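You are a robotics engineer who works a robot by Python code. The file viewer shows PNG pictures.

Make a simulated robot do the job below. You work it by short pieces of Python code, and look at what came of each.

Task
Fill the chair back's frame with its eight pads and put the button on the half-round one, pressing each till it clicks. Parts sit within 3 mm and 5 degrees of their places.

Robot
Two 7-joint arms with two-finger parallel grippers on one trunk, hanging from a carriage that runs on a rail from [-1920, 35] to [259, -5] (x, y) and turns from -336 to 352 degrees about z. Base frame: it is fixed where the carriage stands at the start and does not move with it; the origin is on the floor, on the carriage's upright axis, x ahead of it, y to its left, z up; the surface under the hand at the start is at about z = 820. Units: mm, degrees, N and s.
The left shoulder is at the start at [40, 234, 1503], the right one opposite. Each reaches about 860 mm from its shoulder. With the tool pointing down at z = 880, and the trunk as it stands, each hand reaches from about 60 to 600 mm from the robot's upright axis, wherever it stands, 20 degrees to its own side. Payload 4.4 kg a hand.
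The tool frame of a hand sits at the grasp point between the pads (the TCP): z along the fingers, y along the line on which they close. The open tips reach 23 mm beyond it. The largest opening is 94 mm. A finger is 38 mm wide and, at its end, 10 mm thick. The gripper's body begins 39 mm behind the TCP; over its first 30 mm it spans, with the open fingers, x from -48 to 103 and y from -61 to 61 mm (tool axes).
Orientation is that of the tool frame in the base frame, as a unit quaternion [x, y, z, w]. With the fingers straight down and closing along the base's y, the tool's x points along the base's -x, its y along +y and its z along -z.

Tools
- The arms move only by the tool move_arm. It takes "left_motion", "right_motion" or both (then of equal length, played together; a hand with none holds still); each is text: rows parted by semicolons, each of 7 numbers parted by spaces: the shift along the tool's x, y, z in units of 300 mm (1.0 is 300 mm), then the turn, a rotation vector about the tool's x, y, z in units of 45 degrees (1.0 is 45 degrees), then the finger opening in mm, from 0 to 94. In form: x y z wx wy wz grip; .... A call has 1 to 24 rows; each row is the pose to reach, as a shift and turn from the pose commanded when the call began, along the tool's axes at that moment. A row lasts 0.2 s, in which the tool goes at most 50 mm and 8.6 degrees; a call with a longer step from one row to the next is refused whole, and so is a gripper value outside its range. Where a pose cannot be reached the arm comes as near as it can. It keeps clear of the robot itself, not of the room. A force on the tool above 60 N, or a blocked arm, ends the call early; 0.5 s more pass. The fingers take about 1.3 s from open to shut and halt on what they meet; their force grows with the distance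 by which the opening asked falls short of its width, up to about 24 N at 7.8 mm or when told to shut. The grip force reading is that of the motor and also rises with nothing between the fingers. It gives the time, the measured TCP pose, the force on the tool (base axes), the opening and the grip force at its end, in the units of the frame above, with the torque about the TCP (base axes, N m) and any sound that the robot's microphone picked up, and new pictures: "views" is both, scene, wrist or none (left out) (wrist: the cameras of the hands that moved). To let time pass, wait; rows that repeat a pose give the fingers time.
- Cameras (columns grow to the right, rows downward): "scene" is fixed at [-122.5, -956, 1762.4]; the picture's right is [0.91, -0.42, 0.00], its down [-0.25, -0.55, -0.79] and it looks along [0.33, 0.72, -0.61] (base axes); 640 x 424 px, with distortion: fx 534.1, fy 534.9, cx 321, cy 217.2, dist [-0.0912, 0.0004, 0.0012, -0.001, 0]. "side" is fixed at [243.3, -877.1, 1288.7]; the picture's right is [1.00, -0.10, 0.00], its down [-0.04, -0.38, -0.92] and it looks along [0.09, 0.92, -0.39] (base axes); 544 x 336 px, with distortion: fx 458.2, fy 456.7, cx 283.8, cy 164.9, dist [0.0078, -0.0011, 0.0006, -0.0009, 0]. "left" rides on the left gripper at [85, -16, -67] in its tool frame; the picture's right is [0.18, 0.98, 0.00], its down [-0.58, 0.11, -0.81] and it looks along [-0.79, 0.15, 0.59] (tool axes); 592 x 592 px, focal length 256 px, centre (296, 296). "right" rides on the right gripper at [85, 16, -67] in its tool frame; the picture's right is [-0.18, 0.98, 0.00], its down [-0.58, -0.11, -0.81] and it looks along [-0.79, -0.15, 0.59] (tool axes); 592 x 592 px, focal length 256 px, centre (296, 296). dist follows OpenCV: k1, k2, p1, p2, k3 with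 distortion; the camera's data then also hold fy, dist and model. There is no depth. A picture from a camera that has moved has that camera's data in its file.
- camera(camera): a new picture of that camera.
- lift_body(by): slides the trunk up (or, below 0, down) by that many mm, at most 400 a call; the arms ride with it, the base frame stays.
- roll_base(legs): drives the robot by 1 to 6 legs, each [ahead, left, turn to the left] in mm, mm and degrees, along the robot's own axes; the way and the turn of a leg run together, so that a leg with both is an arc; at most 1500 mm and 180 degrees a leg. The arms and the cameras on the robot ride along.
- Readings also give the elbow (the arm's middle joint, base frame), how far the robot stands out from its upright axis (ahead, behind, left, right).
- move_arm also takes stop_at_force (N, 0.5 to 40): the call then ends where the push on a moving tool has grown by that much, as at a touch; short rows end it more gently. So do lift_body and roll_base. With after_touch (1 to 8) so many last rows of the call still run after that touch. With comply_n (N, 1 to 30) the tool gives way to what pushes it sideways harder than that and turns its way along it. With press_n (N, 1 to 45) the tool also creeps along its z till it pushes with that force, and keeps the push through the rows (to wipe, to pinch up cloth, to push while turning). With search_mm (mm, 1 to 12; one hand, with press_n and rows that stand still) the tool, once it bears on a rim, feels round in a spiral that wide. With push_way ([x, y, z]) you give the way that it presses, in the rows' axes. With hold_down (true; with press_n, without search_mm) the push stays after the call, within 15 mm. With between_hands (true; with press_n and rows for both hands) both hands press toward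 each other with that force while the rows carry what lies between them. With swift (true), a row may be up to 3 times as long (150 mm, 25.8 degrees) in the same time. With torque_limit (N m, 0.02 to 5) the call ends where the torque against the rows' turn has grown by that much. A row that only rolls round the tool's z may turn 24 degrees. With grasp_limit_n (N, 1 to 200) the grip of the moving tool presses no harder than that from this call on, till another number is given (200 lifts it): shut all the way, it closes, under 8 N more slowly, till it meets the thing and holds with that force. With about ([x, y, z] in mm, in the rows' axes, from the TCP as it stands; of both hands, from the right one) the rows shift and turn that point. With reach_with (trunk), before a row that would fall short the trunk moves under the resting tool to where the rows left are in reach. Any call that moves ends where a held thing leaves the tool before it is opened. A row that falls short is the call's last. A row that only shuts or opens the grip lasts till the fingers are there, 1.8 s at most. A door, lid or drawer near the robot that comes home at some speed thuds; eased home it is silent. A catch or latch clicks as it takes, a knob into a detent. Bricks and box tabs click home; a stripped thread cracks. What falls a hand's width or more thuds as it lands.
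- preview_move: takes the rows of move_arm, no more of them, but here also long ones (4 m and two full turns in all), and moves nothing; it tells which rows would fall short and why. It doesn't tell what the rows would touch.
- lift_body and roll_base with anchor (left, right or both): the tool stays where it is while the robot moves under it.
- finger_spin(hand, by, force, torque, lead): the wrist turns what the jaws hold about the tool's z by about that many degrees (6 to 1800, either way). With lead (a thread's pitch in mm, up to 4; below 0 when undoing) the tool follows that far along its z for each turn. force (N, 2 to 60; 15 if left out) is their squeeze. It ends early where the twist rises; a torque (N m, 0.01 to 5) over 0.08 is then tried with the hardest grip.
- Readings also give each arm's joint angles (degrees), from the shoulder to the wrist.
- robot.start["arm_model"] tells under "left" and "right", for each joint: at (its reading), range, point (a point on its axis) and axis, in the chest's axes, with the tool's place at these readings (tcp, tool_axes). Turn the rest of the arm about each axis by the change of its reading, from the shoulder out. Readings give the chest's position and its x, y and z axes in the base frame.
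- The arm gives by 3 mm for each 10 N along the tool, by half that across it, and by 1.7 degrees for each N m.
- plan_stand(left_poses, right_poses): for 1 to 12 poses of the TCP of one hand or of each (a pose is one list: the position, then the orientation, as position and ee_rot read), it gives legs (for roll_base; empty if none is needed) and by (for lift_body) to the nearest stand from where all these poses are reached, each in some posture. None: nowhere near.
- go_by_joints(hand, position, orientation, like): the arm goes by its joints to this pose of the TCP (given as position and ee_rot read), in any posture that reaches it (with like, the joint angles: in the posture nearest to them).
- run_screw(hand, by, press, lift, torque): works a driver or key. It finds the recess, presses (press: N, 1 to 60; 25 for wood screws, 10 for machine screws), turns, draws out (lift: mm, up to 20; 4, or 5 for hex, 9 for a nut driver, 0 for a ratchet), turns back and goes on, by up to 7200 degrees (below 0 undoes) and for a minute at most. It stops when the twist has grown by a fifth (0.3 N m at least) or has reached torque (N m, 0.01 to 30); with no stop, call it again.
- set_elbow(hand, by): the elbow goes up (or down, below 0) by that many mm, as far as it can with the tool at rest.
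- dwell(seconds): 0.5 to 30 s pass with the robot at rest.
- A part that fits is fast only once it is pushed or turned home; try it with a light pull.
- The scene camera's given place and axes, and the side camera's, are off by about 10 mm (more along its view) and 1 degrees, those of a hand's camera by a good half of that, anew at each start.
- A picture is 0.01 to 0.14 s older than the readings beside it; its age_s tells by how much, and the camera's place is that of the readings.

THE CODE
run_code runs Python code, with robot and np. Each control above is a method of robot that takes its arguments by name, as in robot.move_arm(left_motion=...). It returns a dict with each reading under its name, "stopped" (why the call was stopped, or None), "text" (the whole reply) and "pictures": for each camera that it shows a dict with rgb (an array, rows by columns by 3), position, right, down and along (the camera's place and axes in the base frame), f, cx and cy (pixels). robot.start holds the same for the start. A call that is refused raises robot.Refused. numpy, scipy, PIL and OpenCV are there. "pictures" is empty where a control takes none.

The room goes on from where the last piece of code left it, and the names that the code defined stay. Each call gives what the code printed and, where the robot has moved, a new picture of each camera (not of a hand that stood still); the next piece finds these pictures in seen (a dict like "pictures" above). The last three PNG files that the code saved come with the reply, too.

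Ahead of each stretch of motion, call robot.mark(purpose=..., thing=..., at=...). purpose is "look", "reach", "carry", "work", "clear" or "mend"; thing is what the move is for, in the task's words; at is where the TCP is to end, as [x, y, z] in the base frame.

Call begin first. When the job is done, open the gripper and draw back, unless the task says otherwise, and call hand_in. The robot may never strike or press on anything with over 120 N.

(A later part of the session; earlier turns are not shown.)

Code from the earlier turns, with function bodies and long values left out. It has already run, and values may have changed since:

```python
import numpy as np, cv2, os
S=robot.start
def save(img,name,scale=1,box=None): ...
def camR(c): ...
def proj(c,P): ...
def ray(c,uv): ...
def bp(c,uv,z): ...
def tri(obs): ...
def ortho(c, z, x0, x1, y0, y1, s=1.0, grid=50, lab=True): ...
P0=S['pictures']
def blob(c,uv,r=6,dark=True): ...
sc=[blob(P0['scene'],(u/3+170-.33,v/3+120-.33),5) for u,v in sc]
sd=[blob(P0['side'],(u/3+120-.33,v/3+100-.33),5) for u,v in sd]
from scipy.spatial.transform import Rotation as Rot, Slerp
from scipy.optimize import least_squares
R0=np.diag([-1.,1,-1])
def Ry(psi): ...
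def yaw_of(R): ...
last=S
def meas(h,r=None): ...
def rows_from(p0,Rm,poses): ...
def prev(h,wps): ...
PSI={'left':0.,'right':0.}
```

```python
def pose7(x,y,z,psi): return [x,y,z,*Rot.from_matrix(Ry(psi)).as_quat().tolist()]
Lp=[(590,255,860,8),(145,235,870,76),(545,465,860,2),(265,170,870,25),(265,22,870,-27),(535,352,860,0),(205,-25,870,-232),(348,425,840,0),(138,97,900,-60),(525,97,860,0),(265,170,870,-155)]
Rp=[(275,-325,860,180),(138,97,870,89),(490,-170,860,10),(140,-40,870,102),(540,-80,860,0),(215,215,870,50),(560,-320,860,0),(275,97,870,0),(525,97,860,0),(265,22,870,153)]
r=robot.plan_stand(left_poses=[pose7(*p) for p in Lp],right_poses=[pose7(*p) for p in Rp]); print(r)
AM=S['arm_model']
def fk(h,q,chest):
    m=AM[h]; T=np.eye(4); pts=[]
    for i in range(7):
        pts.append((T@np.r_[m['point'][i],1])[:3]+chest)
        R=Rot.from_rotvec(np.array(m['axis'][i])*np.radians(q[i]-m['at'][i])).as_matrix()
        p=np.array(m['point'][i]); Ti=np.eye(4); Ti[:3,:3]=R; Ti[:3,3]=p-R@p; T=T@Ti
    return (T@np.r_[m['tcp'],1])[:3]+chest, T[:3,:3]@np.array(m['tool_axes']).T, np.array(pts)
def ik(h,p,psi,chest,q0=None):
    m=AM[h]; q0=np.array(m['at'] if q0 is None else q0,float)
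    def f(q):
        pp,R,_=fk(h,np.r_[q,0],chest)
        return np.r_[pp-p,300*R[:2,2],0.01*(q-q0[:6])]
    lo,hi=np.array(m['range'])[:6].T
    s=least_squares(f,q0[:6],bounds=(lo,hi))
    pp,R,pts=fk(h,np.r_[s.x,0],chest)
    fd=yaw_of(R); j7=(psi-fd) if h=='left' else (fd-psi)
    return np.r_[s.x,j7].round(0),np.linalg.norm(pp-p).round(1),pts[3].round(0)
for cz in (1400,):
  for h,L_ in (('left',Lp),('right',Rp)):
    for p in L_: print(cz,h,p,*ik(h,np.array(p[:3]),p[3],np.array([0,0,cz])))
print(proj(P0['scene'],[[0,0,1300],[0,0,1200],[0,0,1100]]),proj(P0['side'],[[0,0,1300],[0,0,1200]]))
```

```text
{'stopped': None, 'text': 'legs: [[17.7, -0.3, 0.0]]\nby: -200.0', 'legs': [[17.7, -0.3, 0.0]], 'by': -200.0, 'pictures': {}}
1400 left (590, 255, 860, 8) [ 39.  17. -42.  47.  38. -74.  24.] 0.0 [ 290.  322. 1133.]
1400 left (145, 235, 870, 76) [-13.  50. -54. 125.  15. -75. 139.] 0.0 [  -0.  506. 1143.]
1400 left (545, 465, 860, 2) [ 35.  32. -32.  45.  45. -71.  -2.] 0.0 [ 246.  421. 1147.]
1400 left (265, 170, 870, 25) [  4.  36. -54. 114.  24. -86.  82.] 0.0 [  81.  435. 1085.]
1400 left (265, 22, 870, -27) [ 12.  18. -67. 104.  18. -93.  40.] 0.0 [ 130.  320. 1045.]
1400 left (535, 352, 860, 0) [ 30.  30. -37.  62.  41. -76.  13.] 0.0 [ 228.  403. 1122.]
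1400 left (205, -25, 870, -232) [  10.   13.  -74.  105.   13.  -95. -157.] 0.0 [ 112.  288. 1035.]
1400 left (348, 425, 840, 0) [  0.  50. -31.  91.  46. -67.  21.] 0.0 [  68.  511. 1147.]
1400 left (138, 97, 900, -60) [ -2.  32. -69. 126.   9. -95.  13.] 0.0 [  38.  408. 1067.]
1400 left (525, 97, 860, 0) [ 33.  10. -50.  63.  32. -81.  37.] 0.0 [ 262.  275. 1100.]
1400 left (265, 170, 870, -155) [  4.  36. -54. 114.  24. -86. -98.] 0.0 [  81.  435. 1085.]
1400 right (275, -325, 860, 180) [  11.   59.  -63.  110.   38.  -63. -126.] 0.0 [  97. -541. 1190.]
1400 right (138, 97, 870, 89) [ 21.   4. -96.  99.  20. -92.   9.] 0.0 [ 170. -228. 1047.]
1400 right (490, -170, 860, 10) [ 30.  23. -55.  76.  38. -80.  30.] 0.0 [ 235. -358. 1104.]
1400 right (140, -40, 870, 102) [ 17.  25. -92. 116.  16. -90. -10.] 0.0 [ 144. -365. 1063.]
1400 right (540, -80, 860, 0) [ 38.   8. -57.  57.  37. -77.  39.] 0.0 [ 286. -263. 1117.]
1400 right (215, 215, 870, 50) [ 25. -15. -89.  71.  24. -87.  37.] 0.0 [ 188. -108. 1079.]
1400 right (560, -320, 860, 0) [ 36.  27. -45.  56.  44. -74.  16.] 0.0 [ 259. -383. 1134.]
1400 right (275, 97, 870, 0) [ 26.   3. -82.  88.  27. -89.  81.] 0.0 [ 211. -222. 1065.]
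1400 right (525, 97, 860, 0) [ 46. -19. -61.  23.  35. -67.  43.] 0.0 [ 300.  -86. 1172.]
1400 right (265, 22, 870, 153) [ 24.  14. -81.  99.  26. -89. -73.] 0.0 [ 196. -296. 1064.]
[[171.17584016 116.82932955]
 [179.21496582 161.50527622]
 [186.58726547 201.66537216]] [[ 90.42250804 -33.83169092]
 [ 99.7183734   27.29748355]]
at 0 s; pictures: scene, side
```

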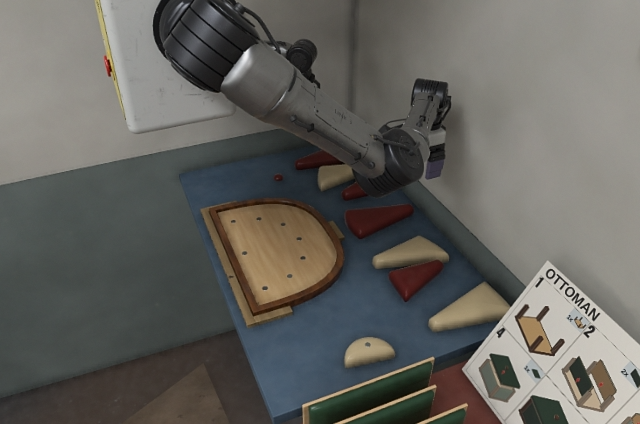

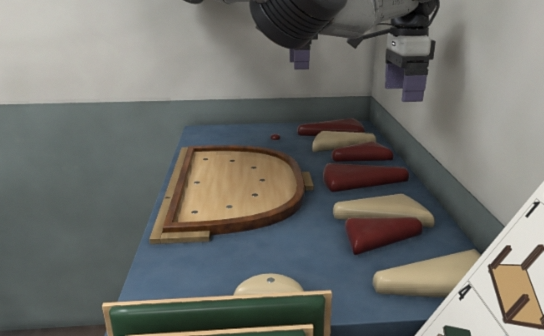

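```python
import pickle
CMD={'left':(np.array([401.6,346.5,1076.4]),Ry(0)),'right':(np.array([559.3,-25.2,1086.2]),Ry(0))}
GRIP={'left':94.,'right':94.}
V=[]   # all views
def keep(r,tag):
    for k,c in r['pictures'].items():
        c=dict(c); c['cam']=k; c['tag']=tag
        if k in('left','right'):
            src=r if k+'_position' in r else last
            c['tp'],c['tR']=meas(k,src); c['cp'],c['cR']=CMD[k]; c['gw']=src[k+'_grip_width']
        V.append(c)
def view(tag,cam): return [c for c in V if c['tag']==tag and c['cam']==cam][-1]
keep(S,'s')
def brief(r,hs):
    for h in hs:
        p,R=meas(h,r)
        print(h,'pos',p,'yaw %.1f'%yaw_of(R),'tilt',np.degrees(R[:2,2]).round(2),'cmd',CMD[h][0].round(1),'F',r[h+'_wrist_force'],'T',r[h+'_ft_torque'],'grip',r[h+'_grip_width'],r[h+'_grip_force'],'q',np.round(r[h+'_joint angles']).astype(int).tolist(),'elbow',np.round(r[h+'_elbow']))
    known=('left_','right_','time_s','trunk travel','robot x','stands out','chest axes')
    print(' t',r['time_s'],'stopped:',r['stopped'],'|',' | '.join(l for l in r['text'].split('\n') if not l.startswith(known)))
def mkpath(h,wps,blend=35,vmax=44,wmax=8.2,n=None):
    # wps: (x,y,z,psi,grip); rounded corners, eased ends
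    W=np.array([[*CMD[h][0],PSI[h],GRIP[h]]]+[list(w) for w in wps],float)
    pts=[W[0]]
    for i in range(1,len(W)-1):
        a,b,c=W[i-1],W[i],W[i+1]
        la=max(np.linalg.norm((b-a)[:3]),1e-6); lc=max(np.linalg.norm((c-b)[:3]),1e-6)
        bl=blend[i-1] if hasattr(blend,'__len__') else blend
        A=b+(a-b)*min(.5,bl/la); C=b+(c-b)*min(.5,bl/lc)
        for t in np.linspace(0,1,15): pts.append((1-t)**2*A+2*t*(1-t)*b+t*t*C)
    pts.append(W[-1]); pts=np.array(pts); d=np.diff(pts,axis=0)
    cost=np.maximum(np.linalg.norm(d[:,:3],axis=1)/vmax,np.abs(d[:,3])/wmax)+1e-9
    s=np.r_[0,np.cumsum(cost)]
    N=n or int(np.ceil(s[-1]+1.0))
    N=max(N,2); w=np.ones(N); w[0]=w[-1]=.5
    u=np.cumsum(w)/w.sum()*s[-1]
    return np.stack([np.interp(u,s,pts[:,k]) for k in range(5)],1)
def run(paths,tag=None,quiet=False,**kw):
    global last
    N=len(next(iter(paths.values())))
    i=0
    while i<N:
        j=min(N,i+24)
        for h,Q in paths.items():
            while np.abs(Q[i:j,3]-PSI[h]).max()>178: j-=1
        args={h+'_motion':rows_from(*CMD[h],[(q[:3],Ry(q[3]),q[4]) for q in Q[i:j]]) for h,Q in paths.items()}
        r=robot.move_arm(**args,**kw,**({'views':'both'} if tag and j==N else {})); last=r
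        for h,Q in paths.items():
            q=Q[j-1]
            if r['stopped']:
                p,R=meas(h,r); ps=yaw_of(R); ps+=360*round((q[3]-ps)/360); CMD[h]=(p,R); PSI[h]=ps; GRIP[h]=q[4]
            else:
                CMD[h]=(q[:3].copy(),Ry(q[3])); PSI[h]=q[3]; GRIP[h]=q[4]
        i=j
        if r['stopped']: break
    if tag: keep(r,tag)
    if not quiet: brief(r,paths.keys())
    return r
def go(h,wps,tag=None,blend=35,vmax=44,n=None,**kw):
    return run({h:mkpath(h,wps,blend,vmax,n=n)},tag,**kw)
def snap(tag,cams=('left','right','scene','side')):
    for c in cams: keep(robot.camera(camera=c),tag)
robot.mark(purpose='reach',thing='half-round pad',at=[275,-325,858])
r=go('right',[(425,-125,1080,35,94)],'r1')
r=go('right',[(320,-205,1070,108,90)],'r2')
save(view('r1','right')['rgb'],'a.png',2); save(view('r2','right')['rgb'],'b.png',2)
```

```text
right pos [ 425.3 -125.6 1079.1] yaw 35.1 tilt [0.22 0.07] cmd [ 425. -125. 1080.] F [-0.2, -0.6, -0.5] T [0.01, 0.02, -0.02] grip 93.9 0.0 q [35, 30, -62, 105, 44, -95, 26] elbow [ 245. -398. 1235.]
 t 1.7 stopped: None | right joints allow a turn about the tool's z of: [200.0, -220.0] | chest position: [-0.3, -0.3, 1503.1]
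right pos [ 320.2 -204.8 1070.4] yaw 107.8 tilt [0.39 0.14] cmd [ 320. -205. 1070.] F [-0.5, 0.3, -0.3] T [-0.04, -0.01, -0.01] grip 90.9 0.0 q [37, 51, -80, 123, 45, -82, -35] elbow [ 203. -504. 1299.]
 t 4.1 stopped: None | right joints allow a turn about the tool's z of: [280.0, -170.0] | chest position: [-0.3, -0.3, 1502.8]
at 4 s; pictures: scene, right, side, a.png, b.png
```

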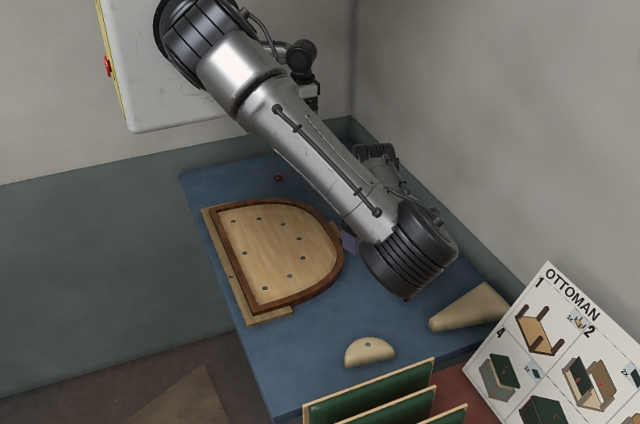

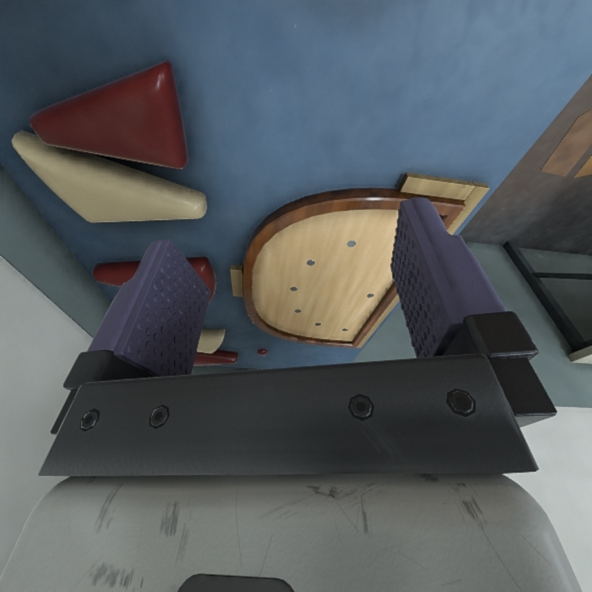

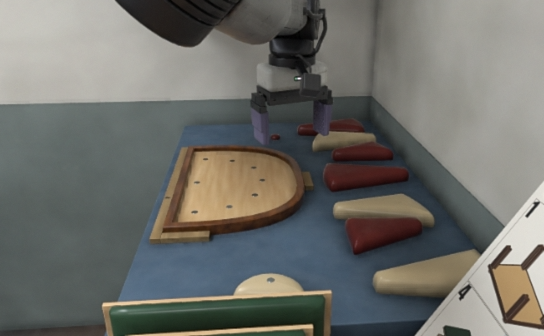

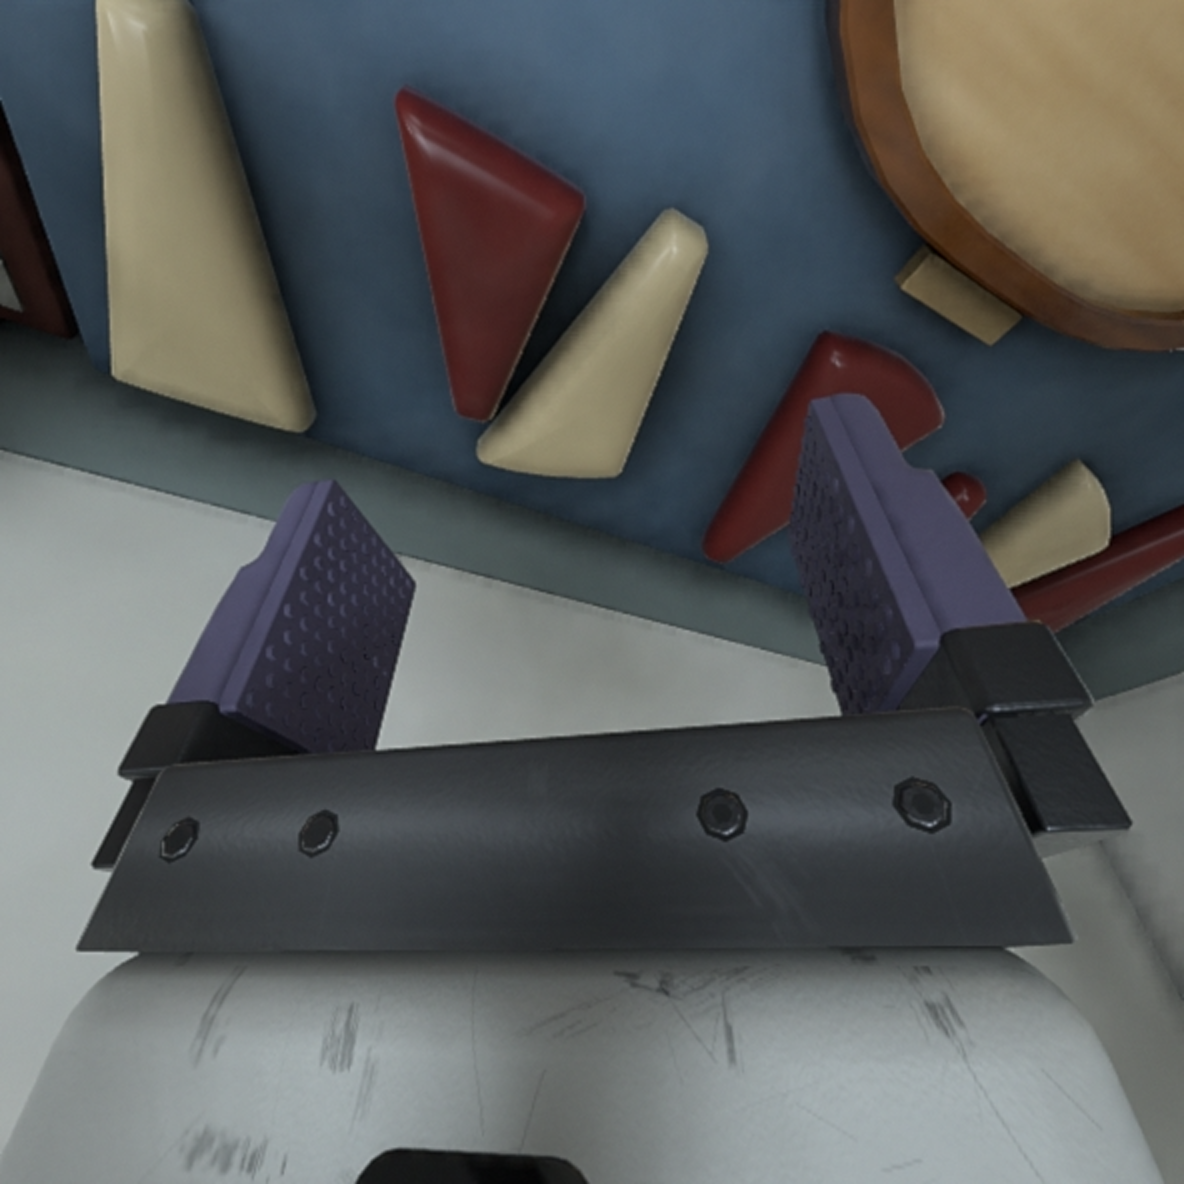

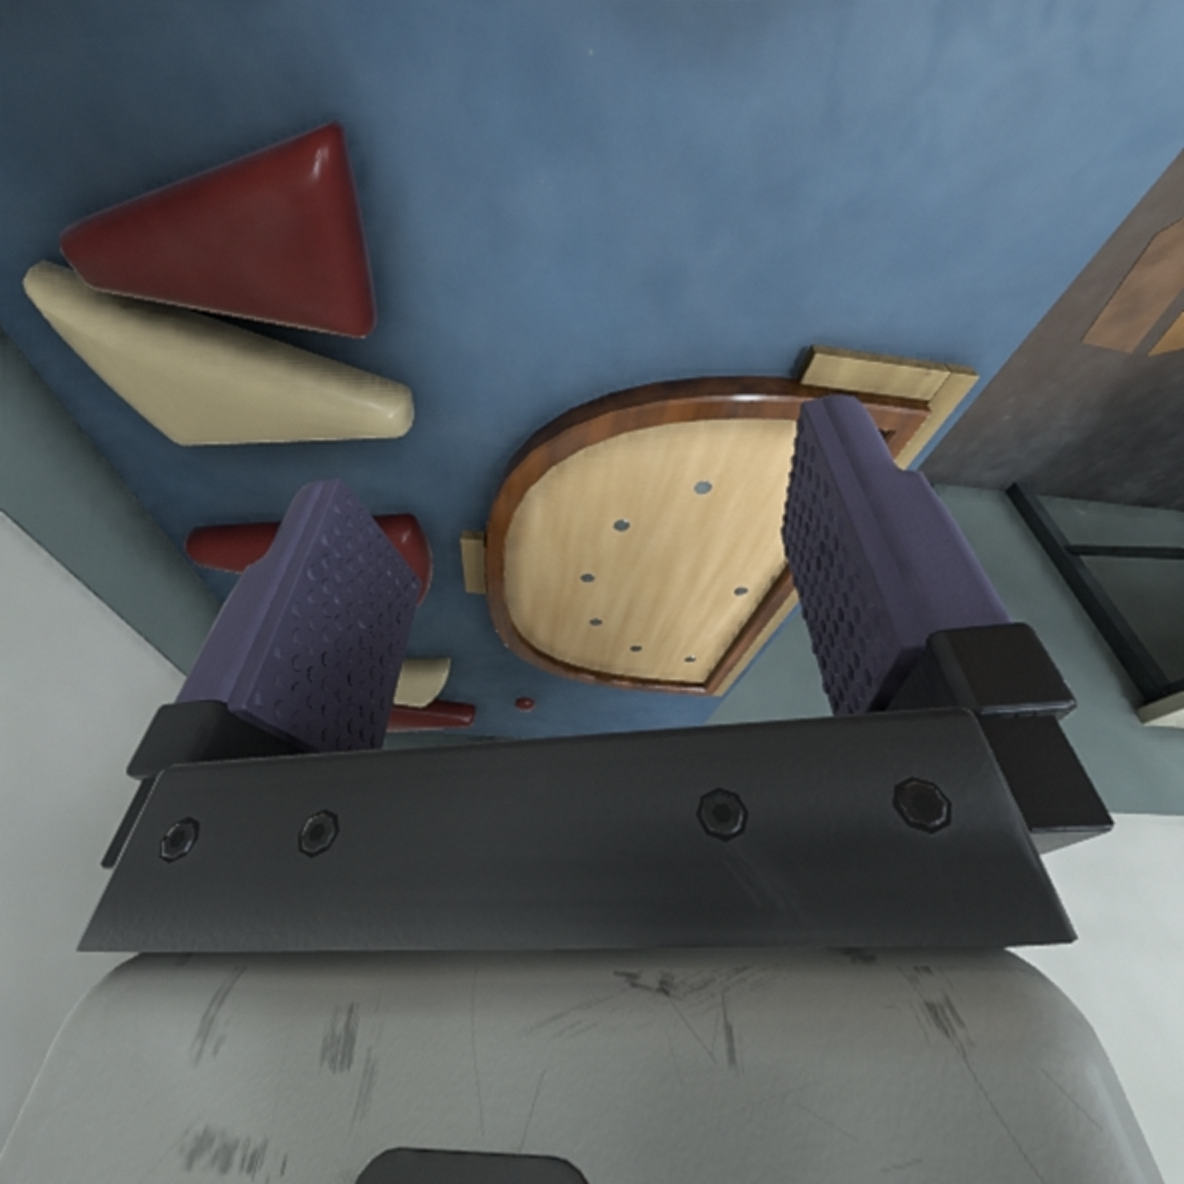

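```python
snap('r2b')
r=go('right',[(282,-312,1050,178,86)],'r3')
snap('r3b',('right',))
r=robot.lift_body(by=-100); last=r
for h in CMD: CMD[h]=(CMD[h][0]+[0,0,-100],CMD[h][1])
brief(r,['left','right'])
snap('r4')
save(view('r3','right')['rgb'],'a.png',2); save(view('r4','right')['rgb'],'b.png',2); save(view('r4','left')['rgb'],'c.png',2)
for c in V:
    if c['cam'] in('left','right'): print(c['cam'],c['tag'],c['position'],c['tp'],(c['tR'].T@(c['position']-c['tp'])).round(1),(c['cR'].T@(c['position']-c['cp'])).round(1),(c['tR'].T@c['along']).round(4),(c['tR'].T@c['right']).round(4))
```

```text
right pos [ 282.  -311.5 1049.6] yaw 177.9 tilt [ 0.11 -0.  ] cmd [ 282. -312. 1050.] F [-0.5, 0.2, 0.9] T [-0.01, -0.01, 0.01] grip 85.2 0.1 q [43, 67, -94, 124, 45, -64, -110] elbow [ 158. -568. 1373.]
 t 6.7 stopped: None | right joints allow a turn about the tool's z of: [360.0, -70.0] | chest position: [-0.3, -0.3, 1502.8]
left pos [401.6 346.4 977.5] yaw -0.0 tilt [ 0.   -0.11] cmd [401.6 346.5 976.4] F [0.0, 0.1, 0.1] T [-0.03, -0.01, -0.01] grip 94.0 0.2 q [13, 51, -34, 108, 49, -89, 35] elbow [ 120.  513. 1167.]
right pos [ 281.8 -310.9  950.7] yaw 177.9 tilt [ 0.11 -0.  ] cmd [ 282. -312.  950.] F [-0.1, 0.7, 0.5] T [0.0, 0.01, 0.01] grip 85.2 0.1 q [44, 67, -95, 124, 45, -64, -109] elbow [ 158. -567. 1275.]
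 t 8.5 stopped: None | chest position: [0.0, -0.1, 1403.9]
right s [ 474.2   -8.3 1153.8] [ 559.6  -25.7 1086. ] [ 85.3  17.4 -68. ] [ 85.1  16.9 -67.6] [-0.7918 -0.1497  0.5922] [-1.853e-01  9.827e-01  5.000e-04]
left s [ 316.3  329.9 1144.3] [ 402.3  346.8 1076.2] [ 86.  -17.  -68.1] [ 85.3 -16.6 -67.9] [-0.7923  0.1494  0.5914] [ 0.1843  0.9828 -0.0014]
right r1 [ 347.3 -160.5 1147.1] [ 425.3 -125.6 1079.1] [ 83.6  16.2 -68.3] [ 84.   15.5 -67.1] [-0.7918 -0.1474  0.5928] [-0.1841  0.9829 -0.0015]
right r2 [ 330.6 -290.3 1137.8] [ 320.2 -204.8 1070.4] [ 84.6  15.8 -67.5] [ 84.4  16.3 -67.8] [-0.7934 -0.1463  0.5908] [-0.184   0.9828 -0.0039]
left r2b [ 316.4  330.  1144.3] [ 402.3  346.8 1076.1] [ 85.9 -16.9 -68.2] [ 85.2 -16.5 -67.9] [-0.7924  0.1494  0.5914] [ 0.1844  0.9828 -0.0013]
right r2b [ 330.6 -290.3 1137.8] [ 320.2 -204.8 1070.4] [ 84.6  15.8 -67.5] [ 84.4  16.3 -67.8] [-0.7934 -0.1463  0.5908] [-0.184   0.9828 -0.0039]
right r3 [ 366.7 -328.9 1119.4] [ 282.  -311.5 1049.6] [ 85.4  14.3 -69.6] [ 85.2  13.9 -69.4] [-0.7928 -0.1492  0.591 ] [-1.850e-01  9.828e-01  1.000e-04]
right r3b [ 366.7 -328.9 1119.4] [ 282.  -311.5 1049.6] [ 85.4  14.3 -69.6] [ 85.2  13.9 -69.4] [-0.7928 -0.1492  0.591 ] [-1.850e-01  9.828e-01  1.000e-04]
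left r4 [ 316.  330. 1044.] [401.6 346.4 977.5] [ 85.6 -16.5 -66.5] [ 85.6 -16.5 -67.6] [-0.792   0.1512  0.5916] [ 0.1861  0.9826 -0.002 ]
right r4 [ 366.1 -330.3 1019.5] [ 281.8 -310.9  950.7] [ 85.1  16.4 -68.6] [ 84.7  15.4 -69.5] [-0.7928 -0.1493  0.5909] [-0.1858  0.9825 -0.001 ]
at 8 s; pictures: scene, right, left, side, a.png, b.png, c.png
```

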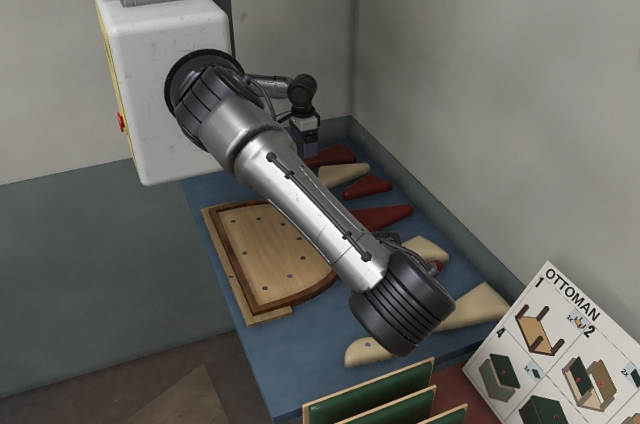

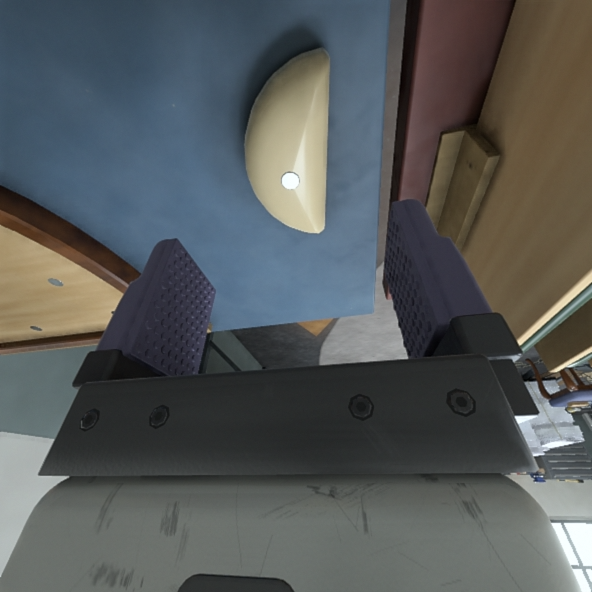

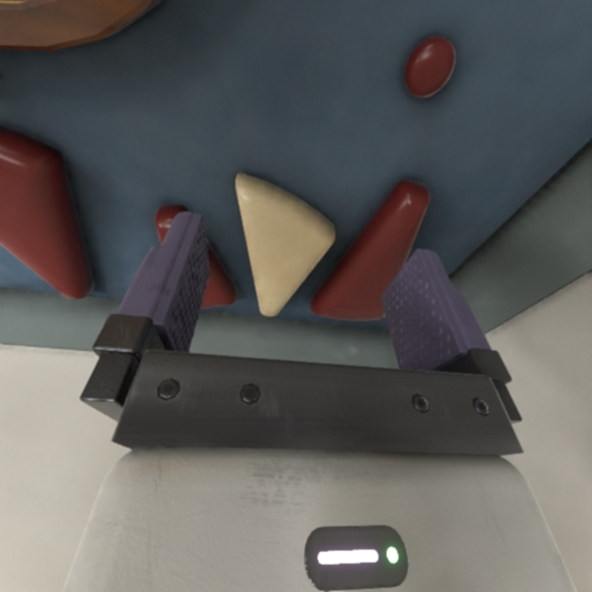

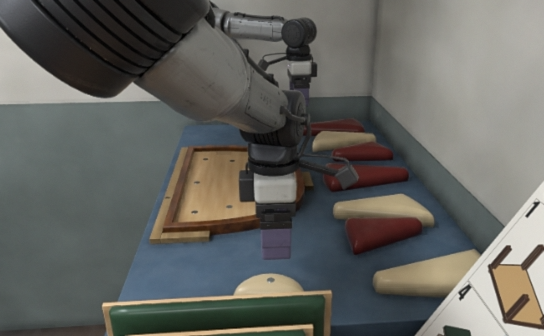

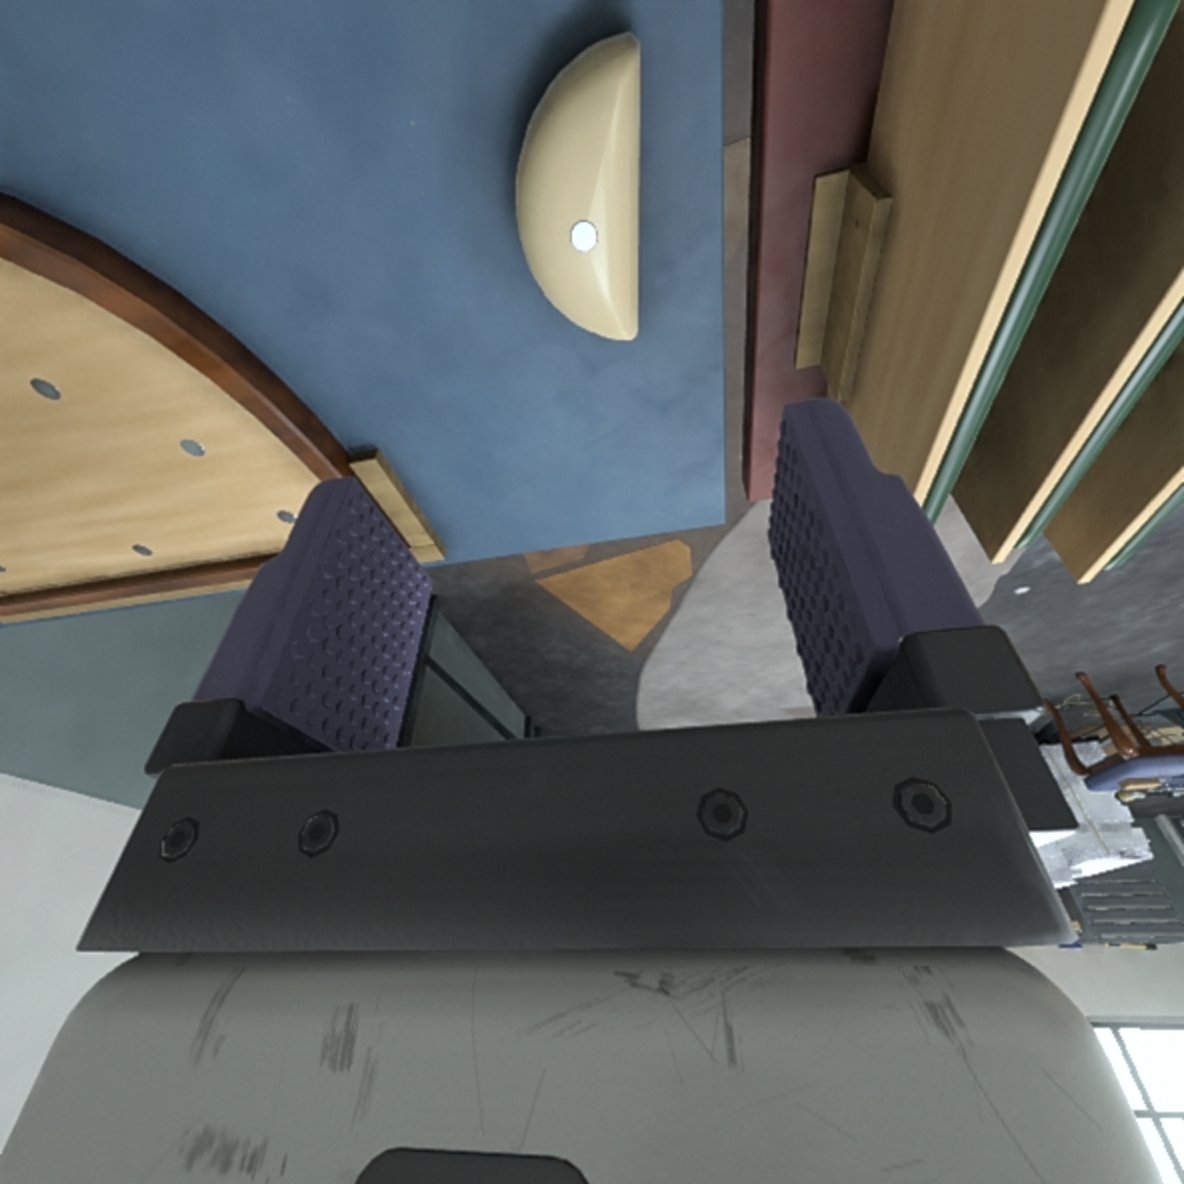

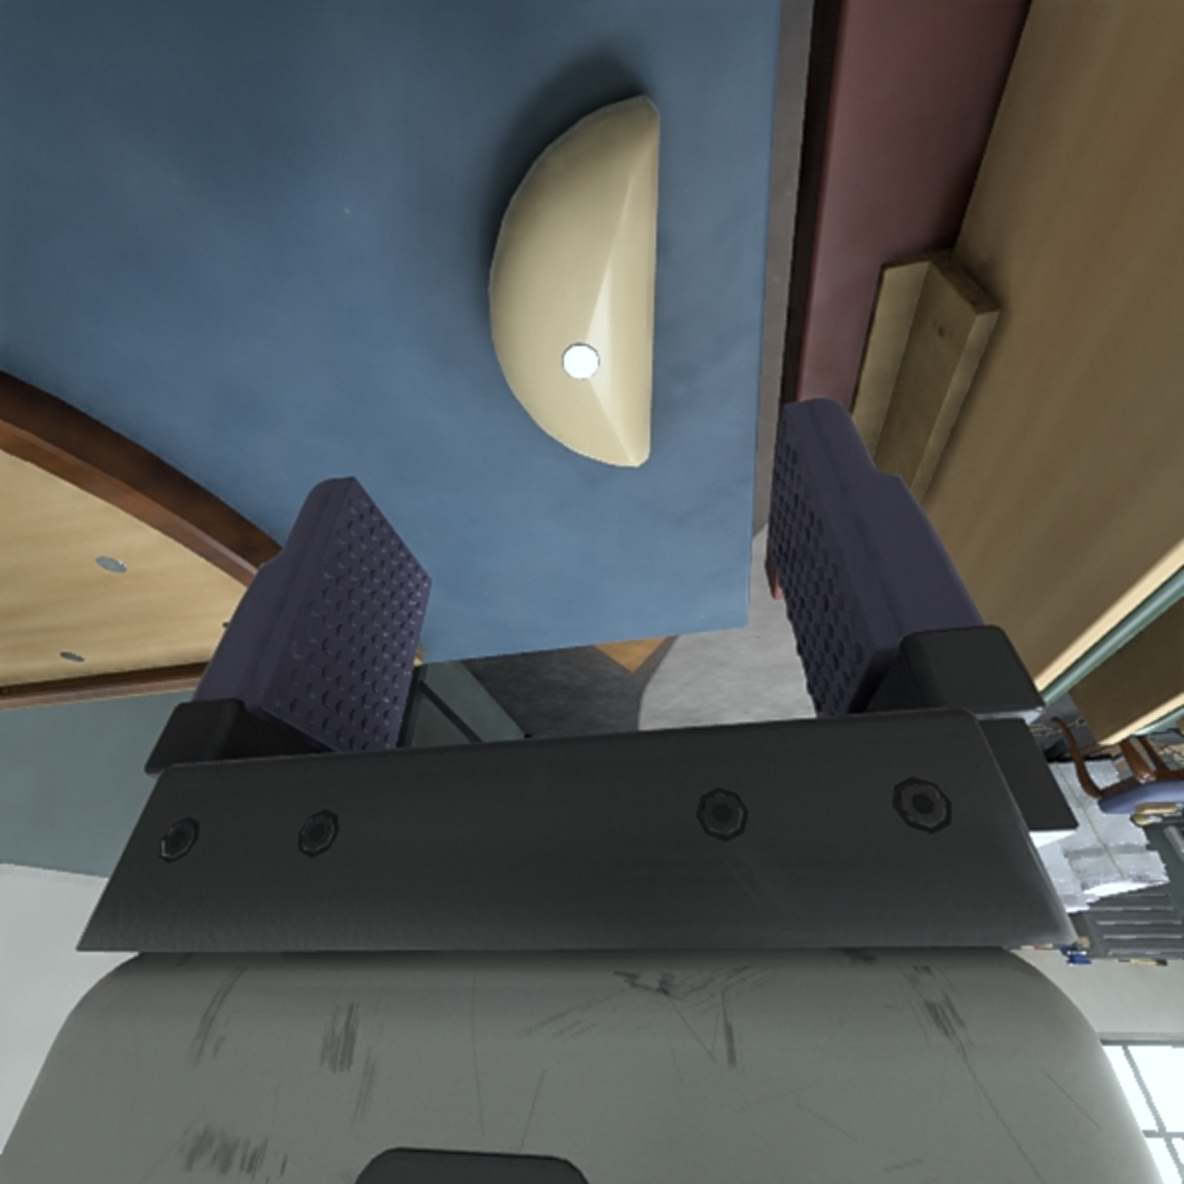

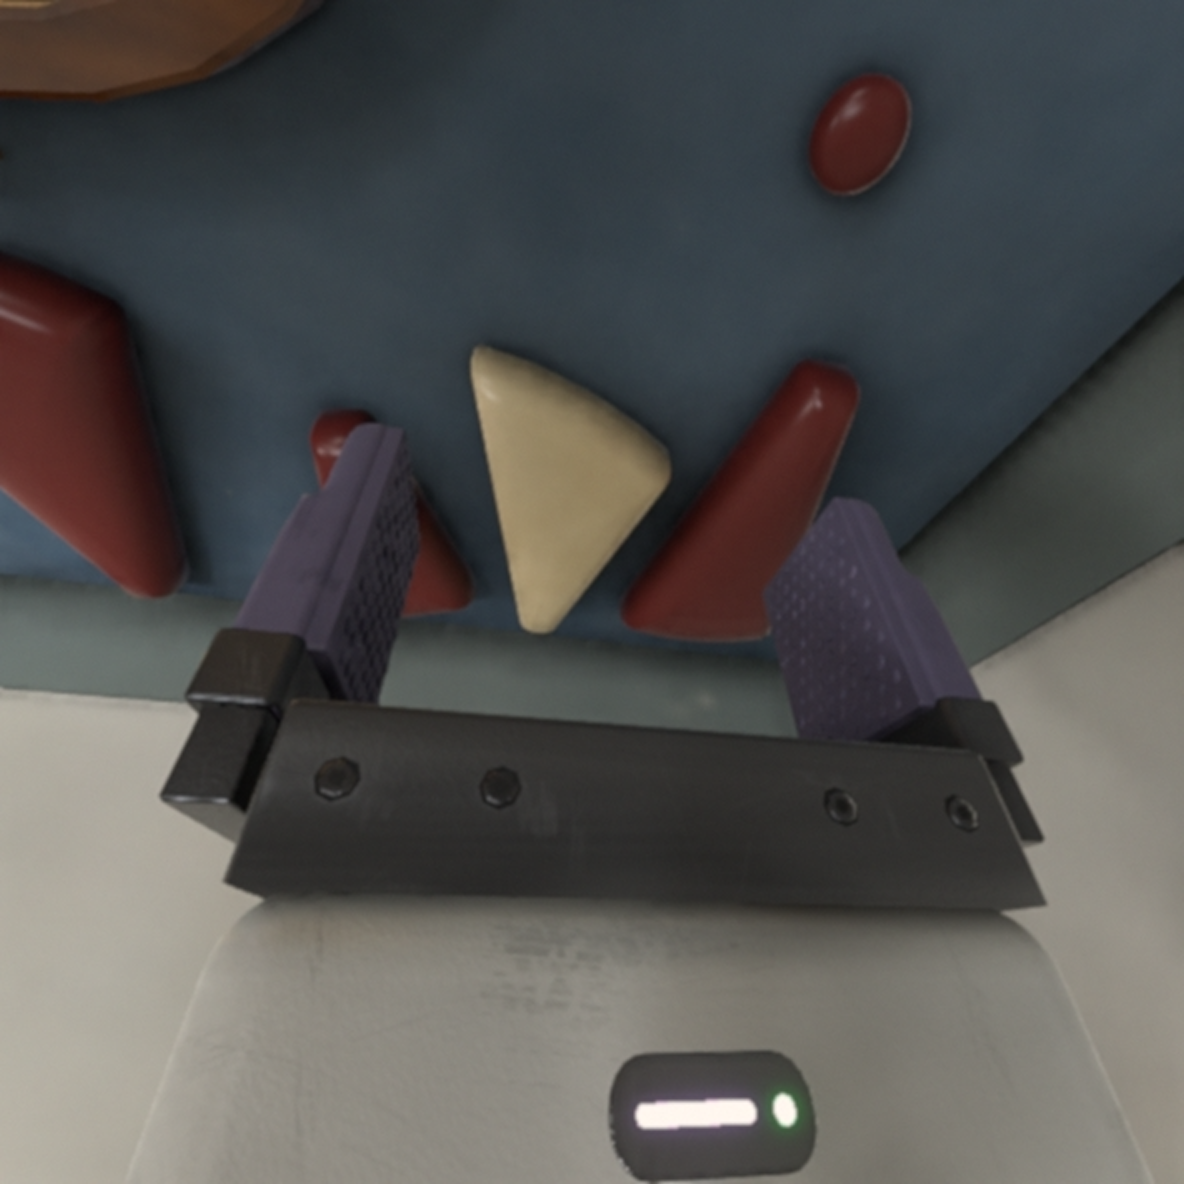

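```python
MN={'right':(np.array([84.9,16.2,-68.0]),None),'left':(np.array([84.9,-16.2,-68.0]),None)}
def orth(M):
    u,s,vt=np.linalg.svd(M); return u@vt
Mr=orth(np.array([[-.185,.9827,0],[-.581,-.1094,-.8065],[-.7926,-.1492,.5912]]))
Ml=orth(np.array([[.185,.9827,0],[-.581,.1094,-.8065],[-.7926,.1492,.5912]]))
MN={'right':(MN['right'][0],Mr),'left':(MN['left'][0],Ml)}
def toolpose(c,usecmd=True):
    t,M=MN[c['cam']]
    Rc=camR(c).T@M
    R=orth(Rc+c['tR']); p2=c['position']-R@t
    p=(p2+c['tp'])/2
    if usecmd and np.linalg.norm(p-c['cp'])<1.8: p=(2*p+c['cp'])/3
    return p,R
CAL={k:np.zeros(6) for k in('left','right','scene','side')}
DV={}
def rv(w): return Rot.from_rotvec(np.radians(w)).as_matrix()
def cc(c,cal=None,dv=None,tool=False):
    k=c['cam']; cal=CAL[k] if cal is None else cal; o=dict(c)
    if k in MN:
        if 'tpose' not in c: c['tpose']=toolpose(c)
        p,R=c['tpose']
        dv=DV.get((c['tag'],k),np.zeros(6)) if dv is None else dv
        p=p+dv[:3]; R=rv(dv[3:])@R
        if tool: p=np.zeros(3);R=np.eye(3)
        t,M=MN[k]; o['position']=p+R@(t+cal[:3]); A=rv(cal[3:6])@M@R.T; o['cx']=o['cy']=295.5; o['P']=p;o['R']=R
    else:
        o['position']=c['position']+cal[:3]; A=rv(cal[3:6])@orth(camR(c)); o['cx']=c['cx']-.5;o['cy']=c['cy']-.5
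    o['right'],o['down'],o['along']=A
    return o
OB=[]  # (tag,cam,name,uv,sigma)
def h2(u,v): return np.array([u/2-.25,v/2-.25])
def add2(tag,cam,d,sig=.7):
    for n,(u,v) in d.items():
        uv=h2(u,v); s=sig
        if n[0]=='s' and n[1:].isdigit(): uv=blob(view(tag,cam),uv,10 if tag in('r3','r4') and n!='s0' else 6); s=.3
        OB.append((tag,cam,n,uv,s))
for i in range(8):
    OB.append(('s','scene','s%d'%i,sc[i],.3)); OB.append(('s','side','s%d'%i,sd[i],.3))
OB+= [('s','scene','hubtop',np.array([367.5,344.2]),.4),('s','side','hubtop',np.array([270.4,279.8]),.4),
      ('s','scene','btn',np.array([278,177.3]),.5),('s','side','btn',np.array([275,137]),.5)]
add2('r1','right',dict(fb1=(901,287),fb2=(991,344),fb1b=(896,279)))
add2('r2','right',dict(s6=(703,487),s5=(621,525),s4=(587,578),s3=(595,622),s2=(636,648),s1=(690,659),s0=(741,591),btn=(525,703),sb1=(814,352),bar=(978,377),fb1=(461,539),fb2=(465,593),sp1=(590,51),sp2=(541,180)))
add2('r3','right',dict(s5=(45,389),s6=(192,448),s0=(142,550),hubtop=(584,236),sb1=(377,457),bar=(444,559),tc=(725,523),sp1=(412,122),sp2=(290,99),w1=(892,198),w2=(816,177),fl=(633,651)))
add2('r4','right',dict(s6=(110,564),s0=(72,657),hubtop=(580.5,361),tc=(747,626),sp1=(347,210),w1=(999,311),w2=(883,265),fl=(633,672)))
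add2('r4','left',dict(btn=(860,135)))
OB+=[('s','left','btn',np.array([394.5,38.8]),.7),('s','left','fb2',np.array([214/3-.33,153/3-.33]),.7)]
z7=lambda u,v:np.array([u/7+140-.43,v/7+135-.43]); z3=lambda u,v:np.array([u/3+170-.33,v/3+120-.33])
OB+=[('s','side','fb1',z7(1213,356),.7),('s','side','fb2',z7(1186,258),.7),('s','side','fb1b',z7(1212,386),.7),('s','side','sb1',z7(487,710),.7),('s','side','bar',z7(68,728),.7),
     ('s','scene','tc',z3(310,893),.7),('s','scene','bar',z3(233,616),.7),('s','scene','sb1',z3(368,573),.7),('s','scene','fb1',z3(523,350),.7),('s','scene','fb2',z3(490,304),.7)]
def sheet(obs,name,r=12,z=7,cols=8,pred=None):
    tiles=[]
    for i,(tag,cam,n,uv,s) in enumerate(obs):
        im=view(tag,cam)['rgb']; M=np.array([[z,0,(r-uv[0])*z],[0,z,(r-uv[1])*z]],float)
        t=cv2.warpAffine(np.ascontiguousarray(im),M,(2*r*z,2*r*z),flags=cv2.INTER_CUBIC)
        t=np.clip(t.astype(float)*min(3,230/max(1,np.percentile(t,99))),0,255).astype(np.uint8)
        cv2.circle(t,(r*z,r*z),2,(0,255,0),-1)
        if pred is not None: cv2.circle(t,tuple(np.round((pred[i]-uv+r)*z).astype(int).tolist()),2,(255,0,255),-1)
        cv2.putText(t,'%s %s %s'%(tag,cam[:2],n),(2,12),0,.45,(255,255,0),1); tiles.append(t)
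    while len(tiles)%cols: tiles.append(tiles[0]*0)
    save(np.vstack([np.hstack(tiles[i:i+cols]) for i in range(0,len(tiles),cols)]),name)
sheet(OB[16:],'a.png')
def bright(im,g=1.6): return np.clip(im.astype(float)*g,0,255).astype(np.uint8)
save(bright(view('r1','right')['rgb']),'b.png',2.6,(30,180,580,490))
save(bright(view('s','left')['rgb']),'c.png',2.6,(30,180,580,490))
```

```text
at 8 s; pictures: a.png, b.png, c.png
```

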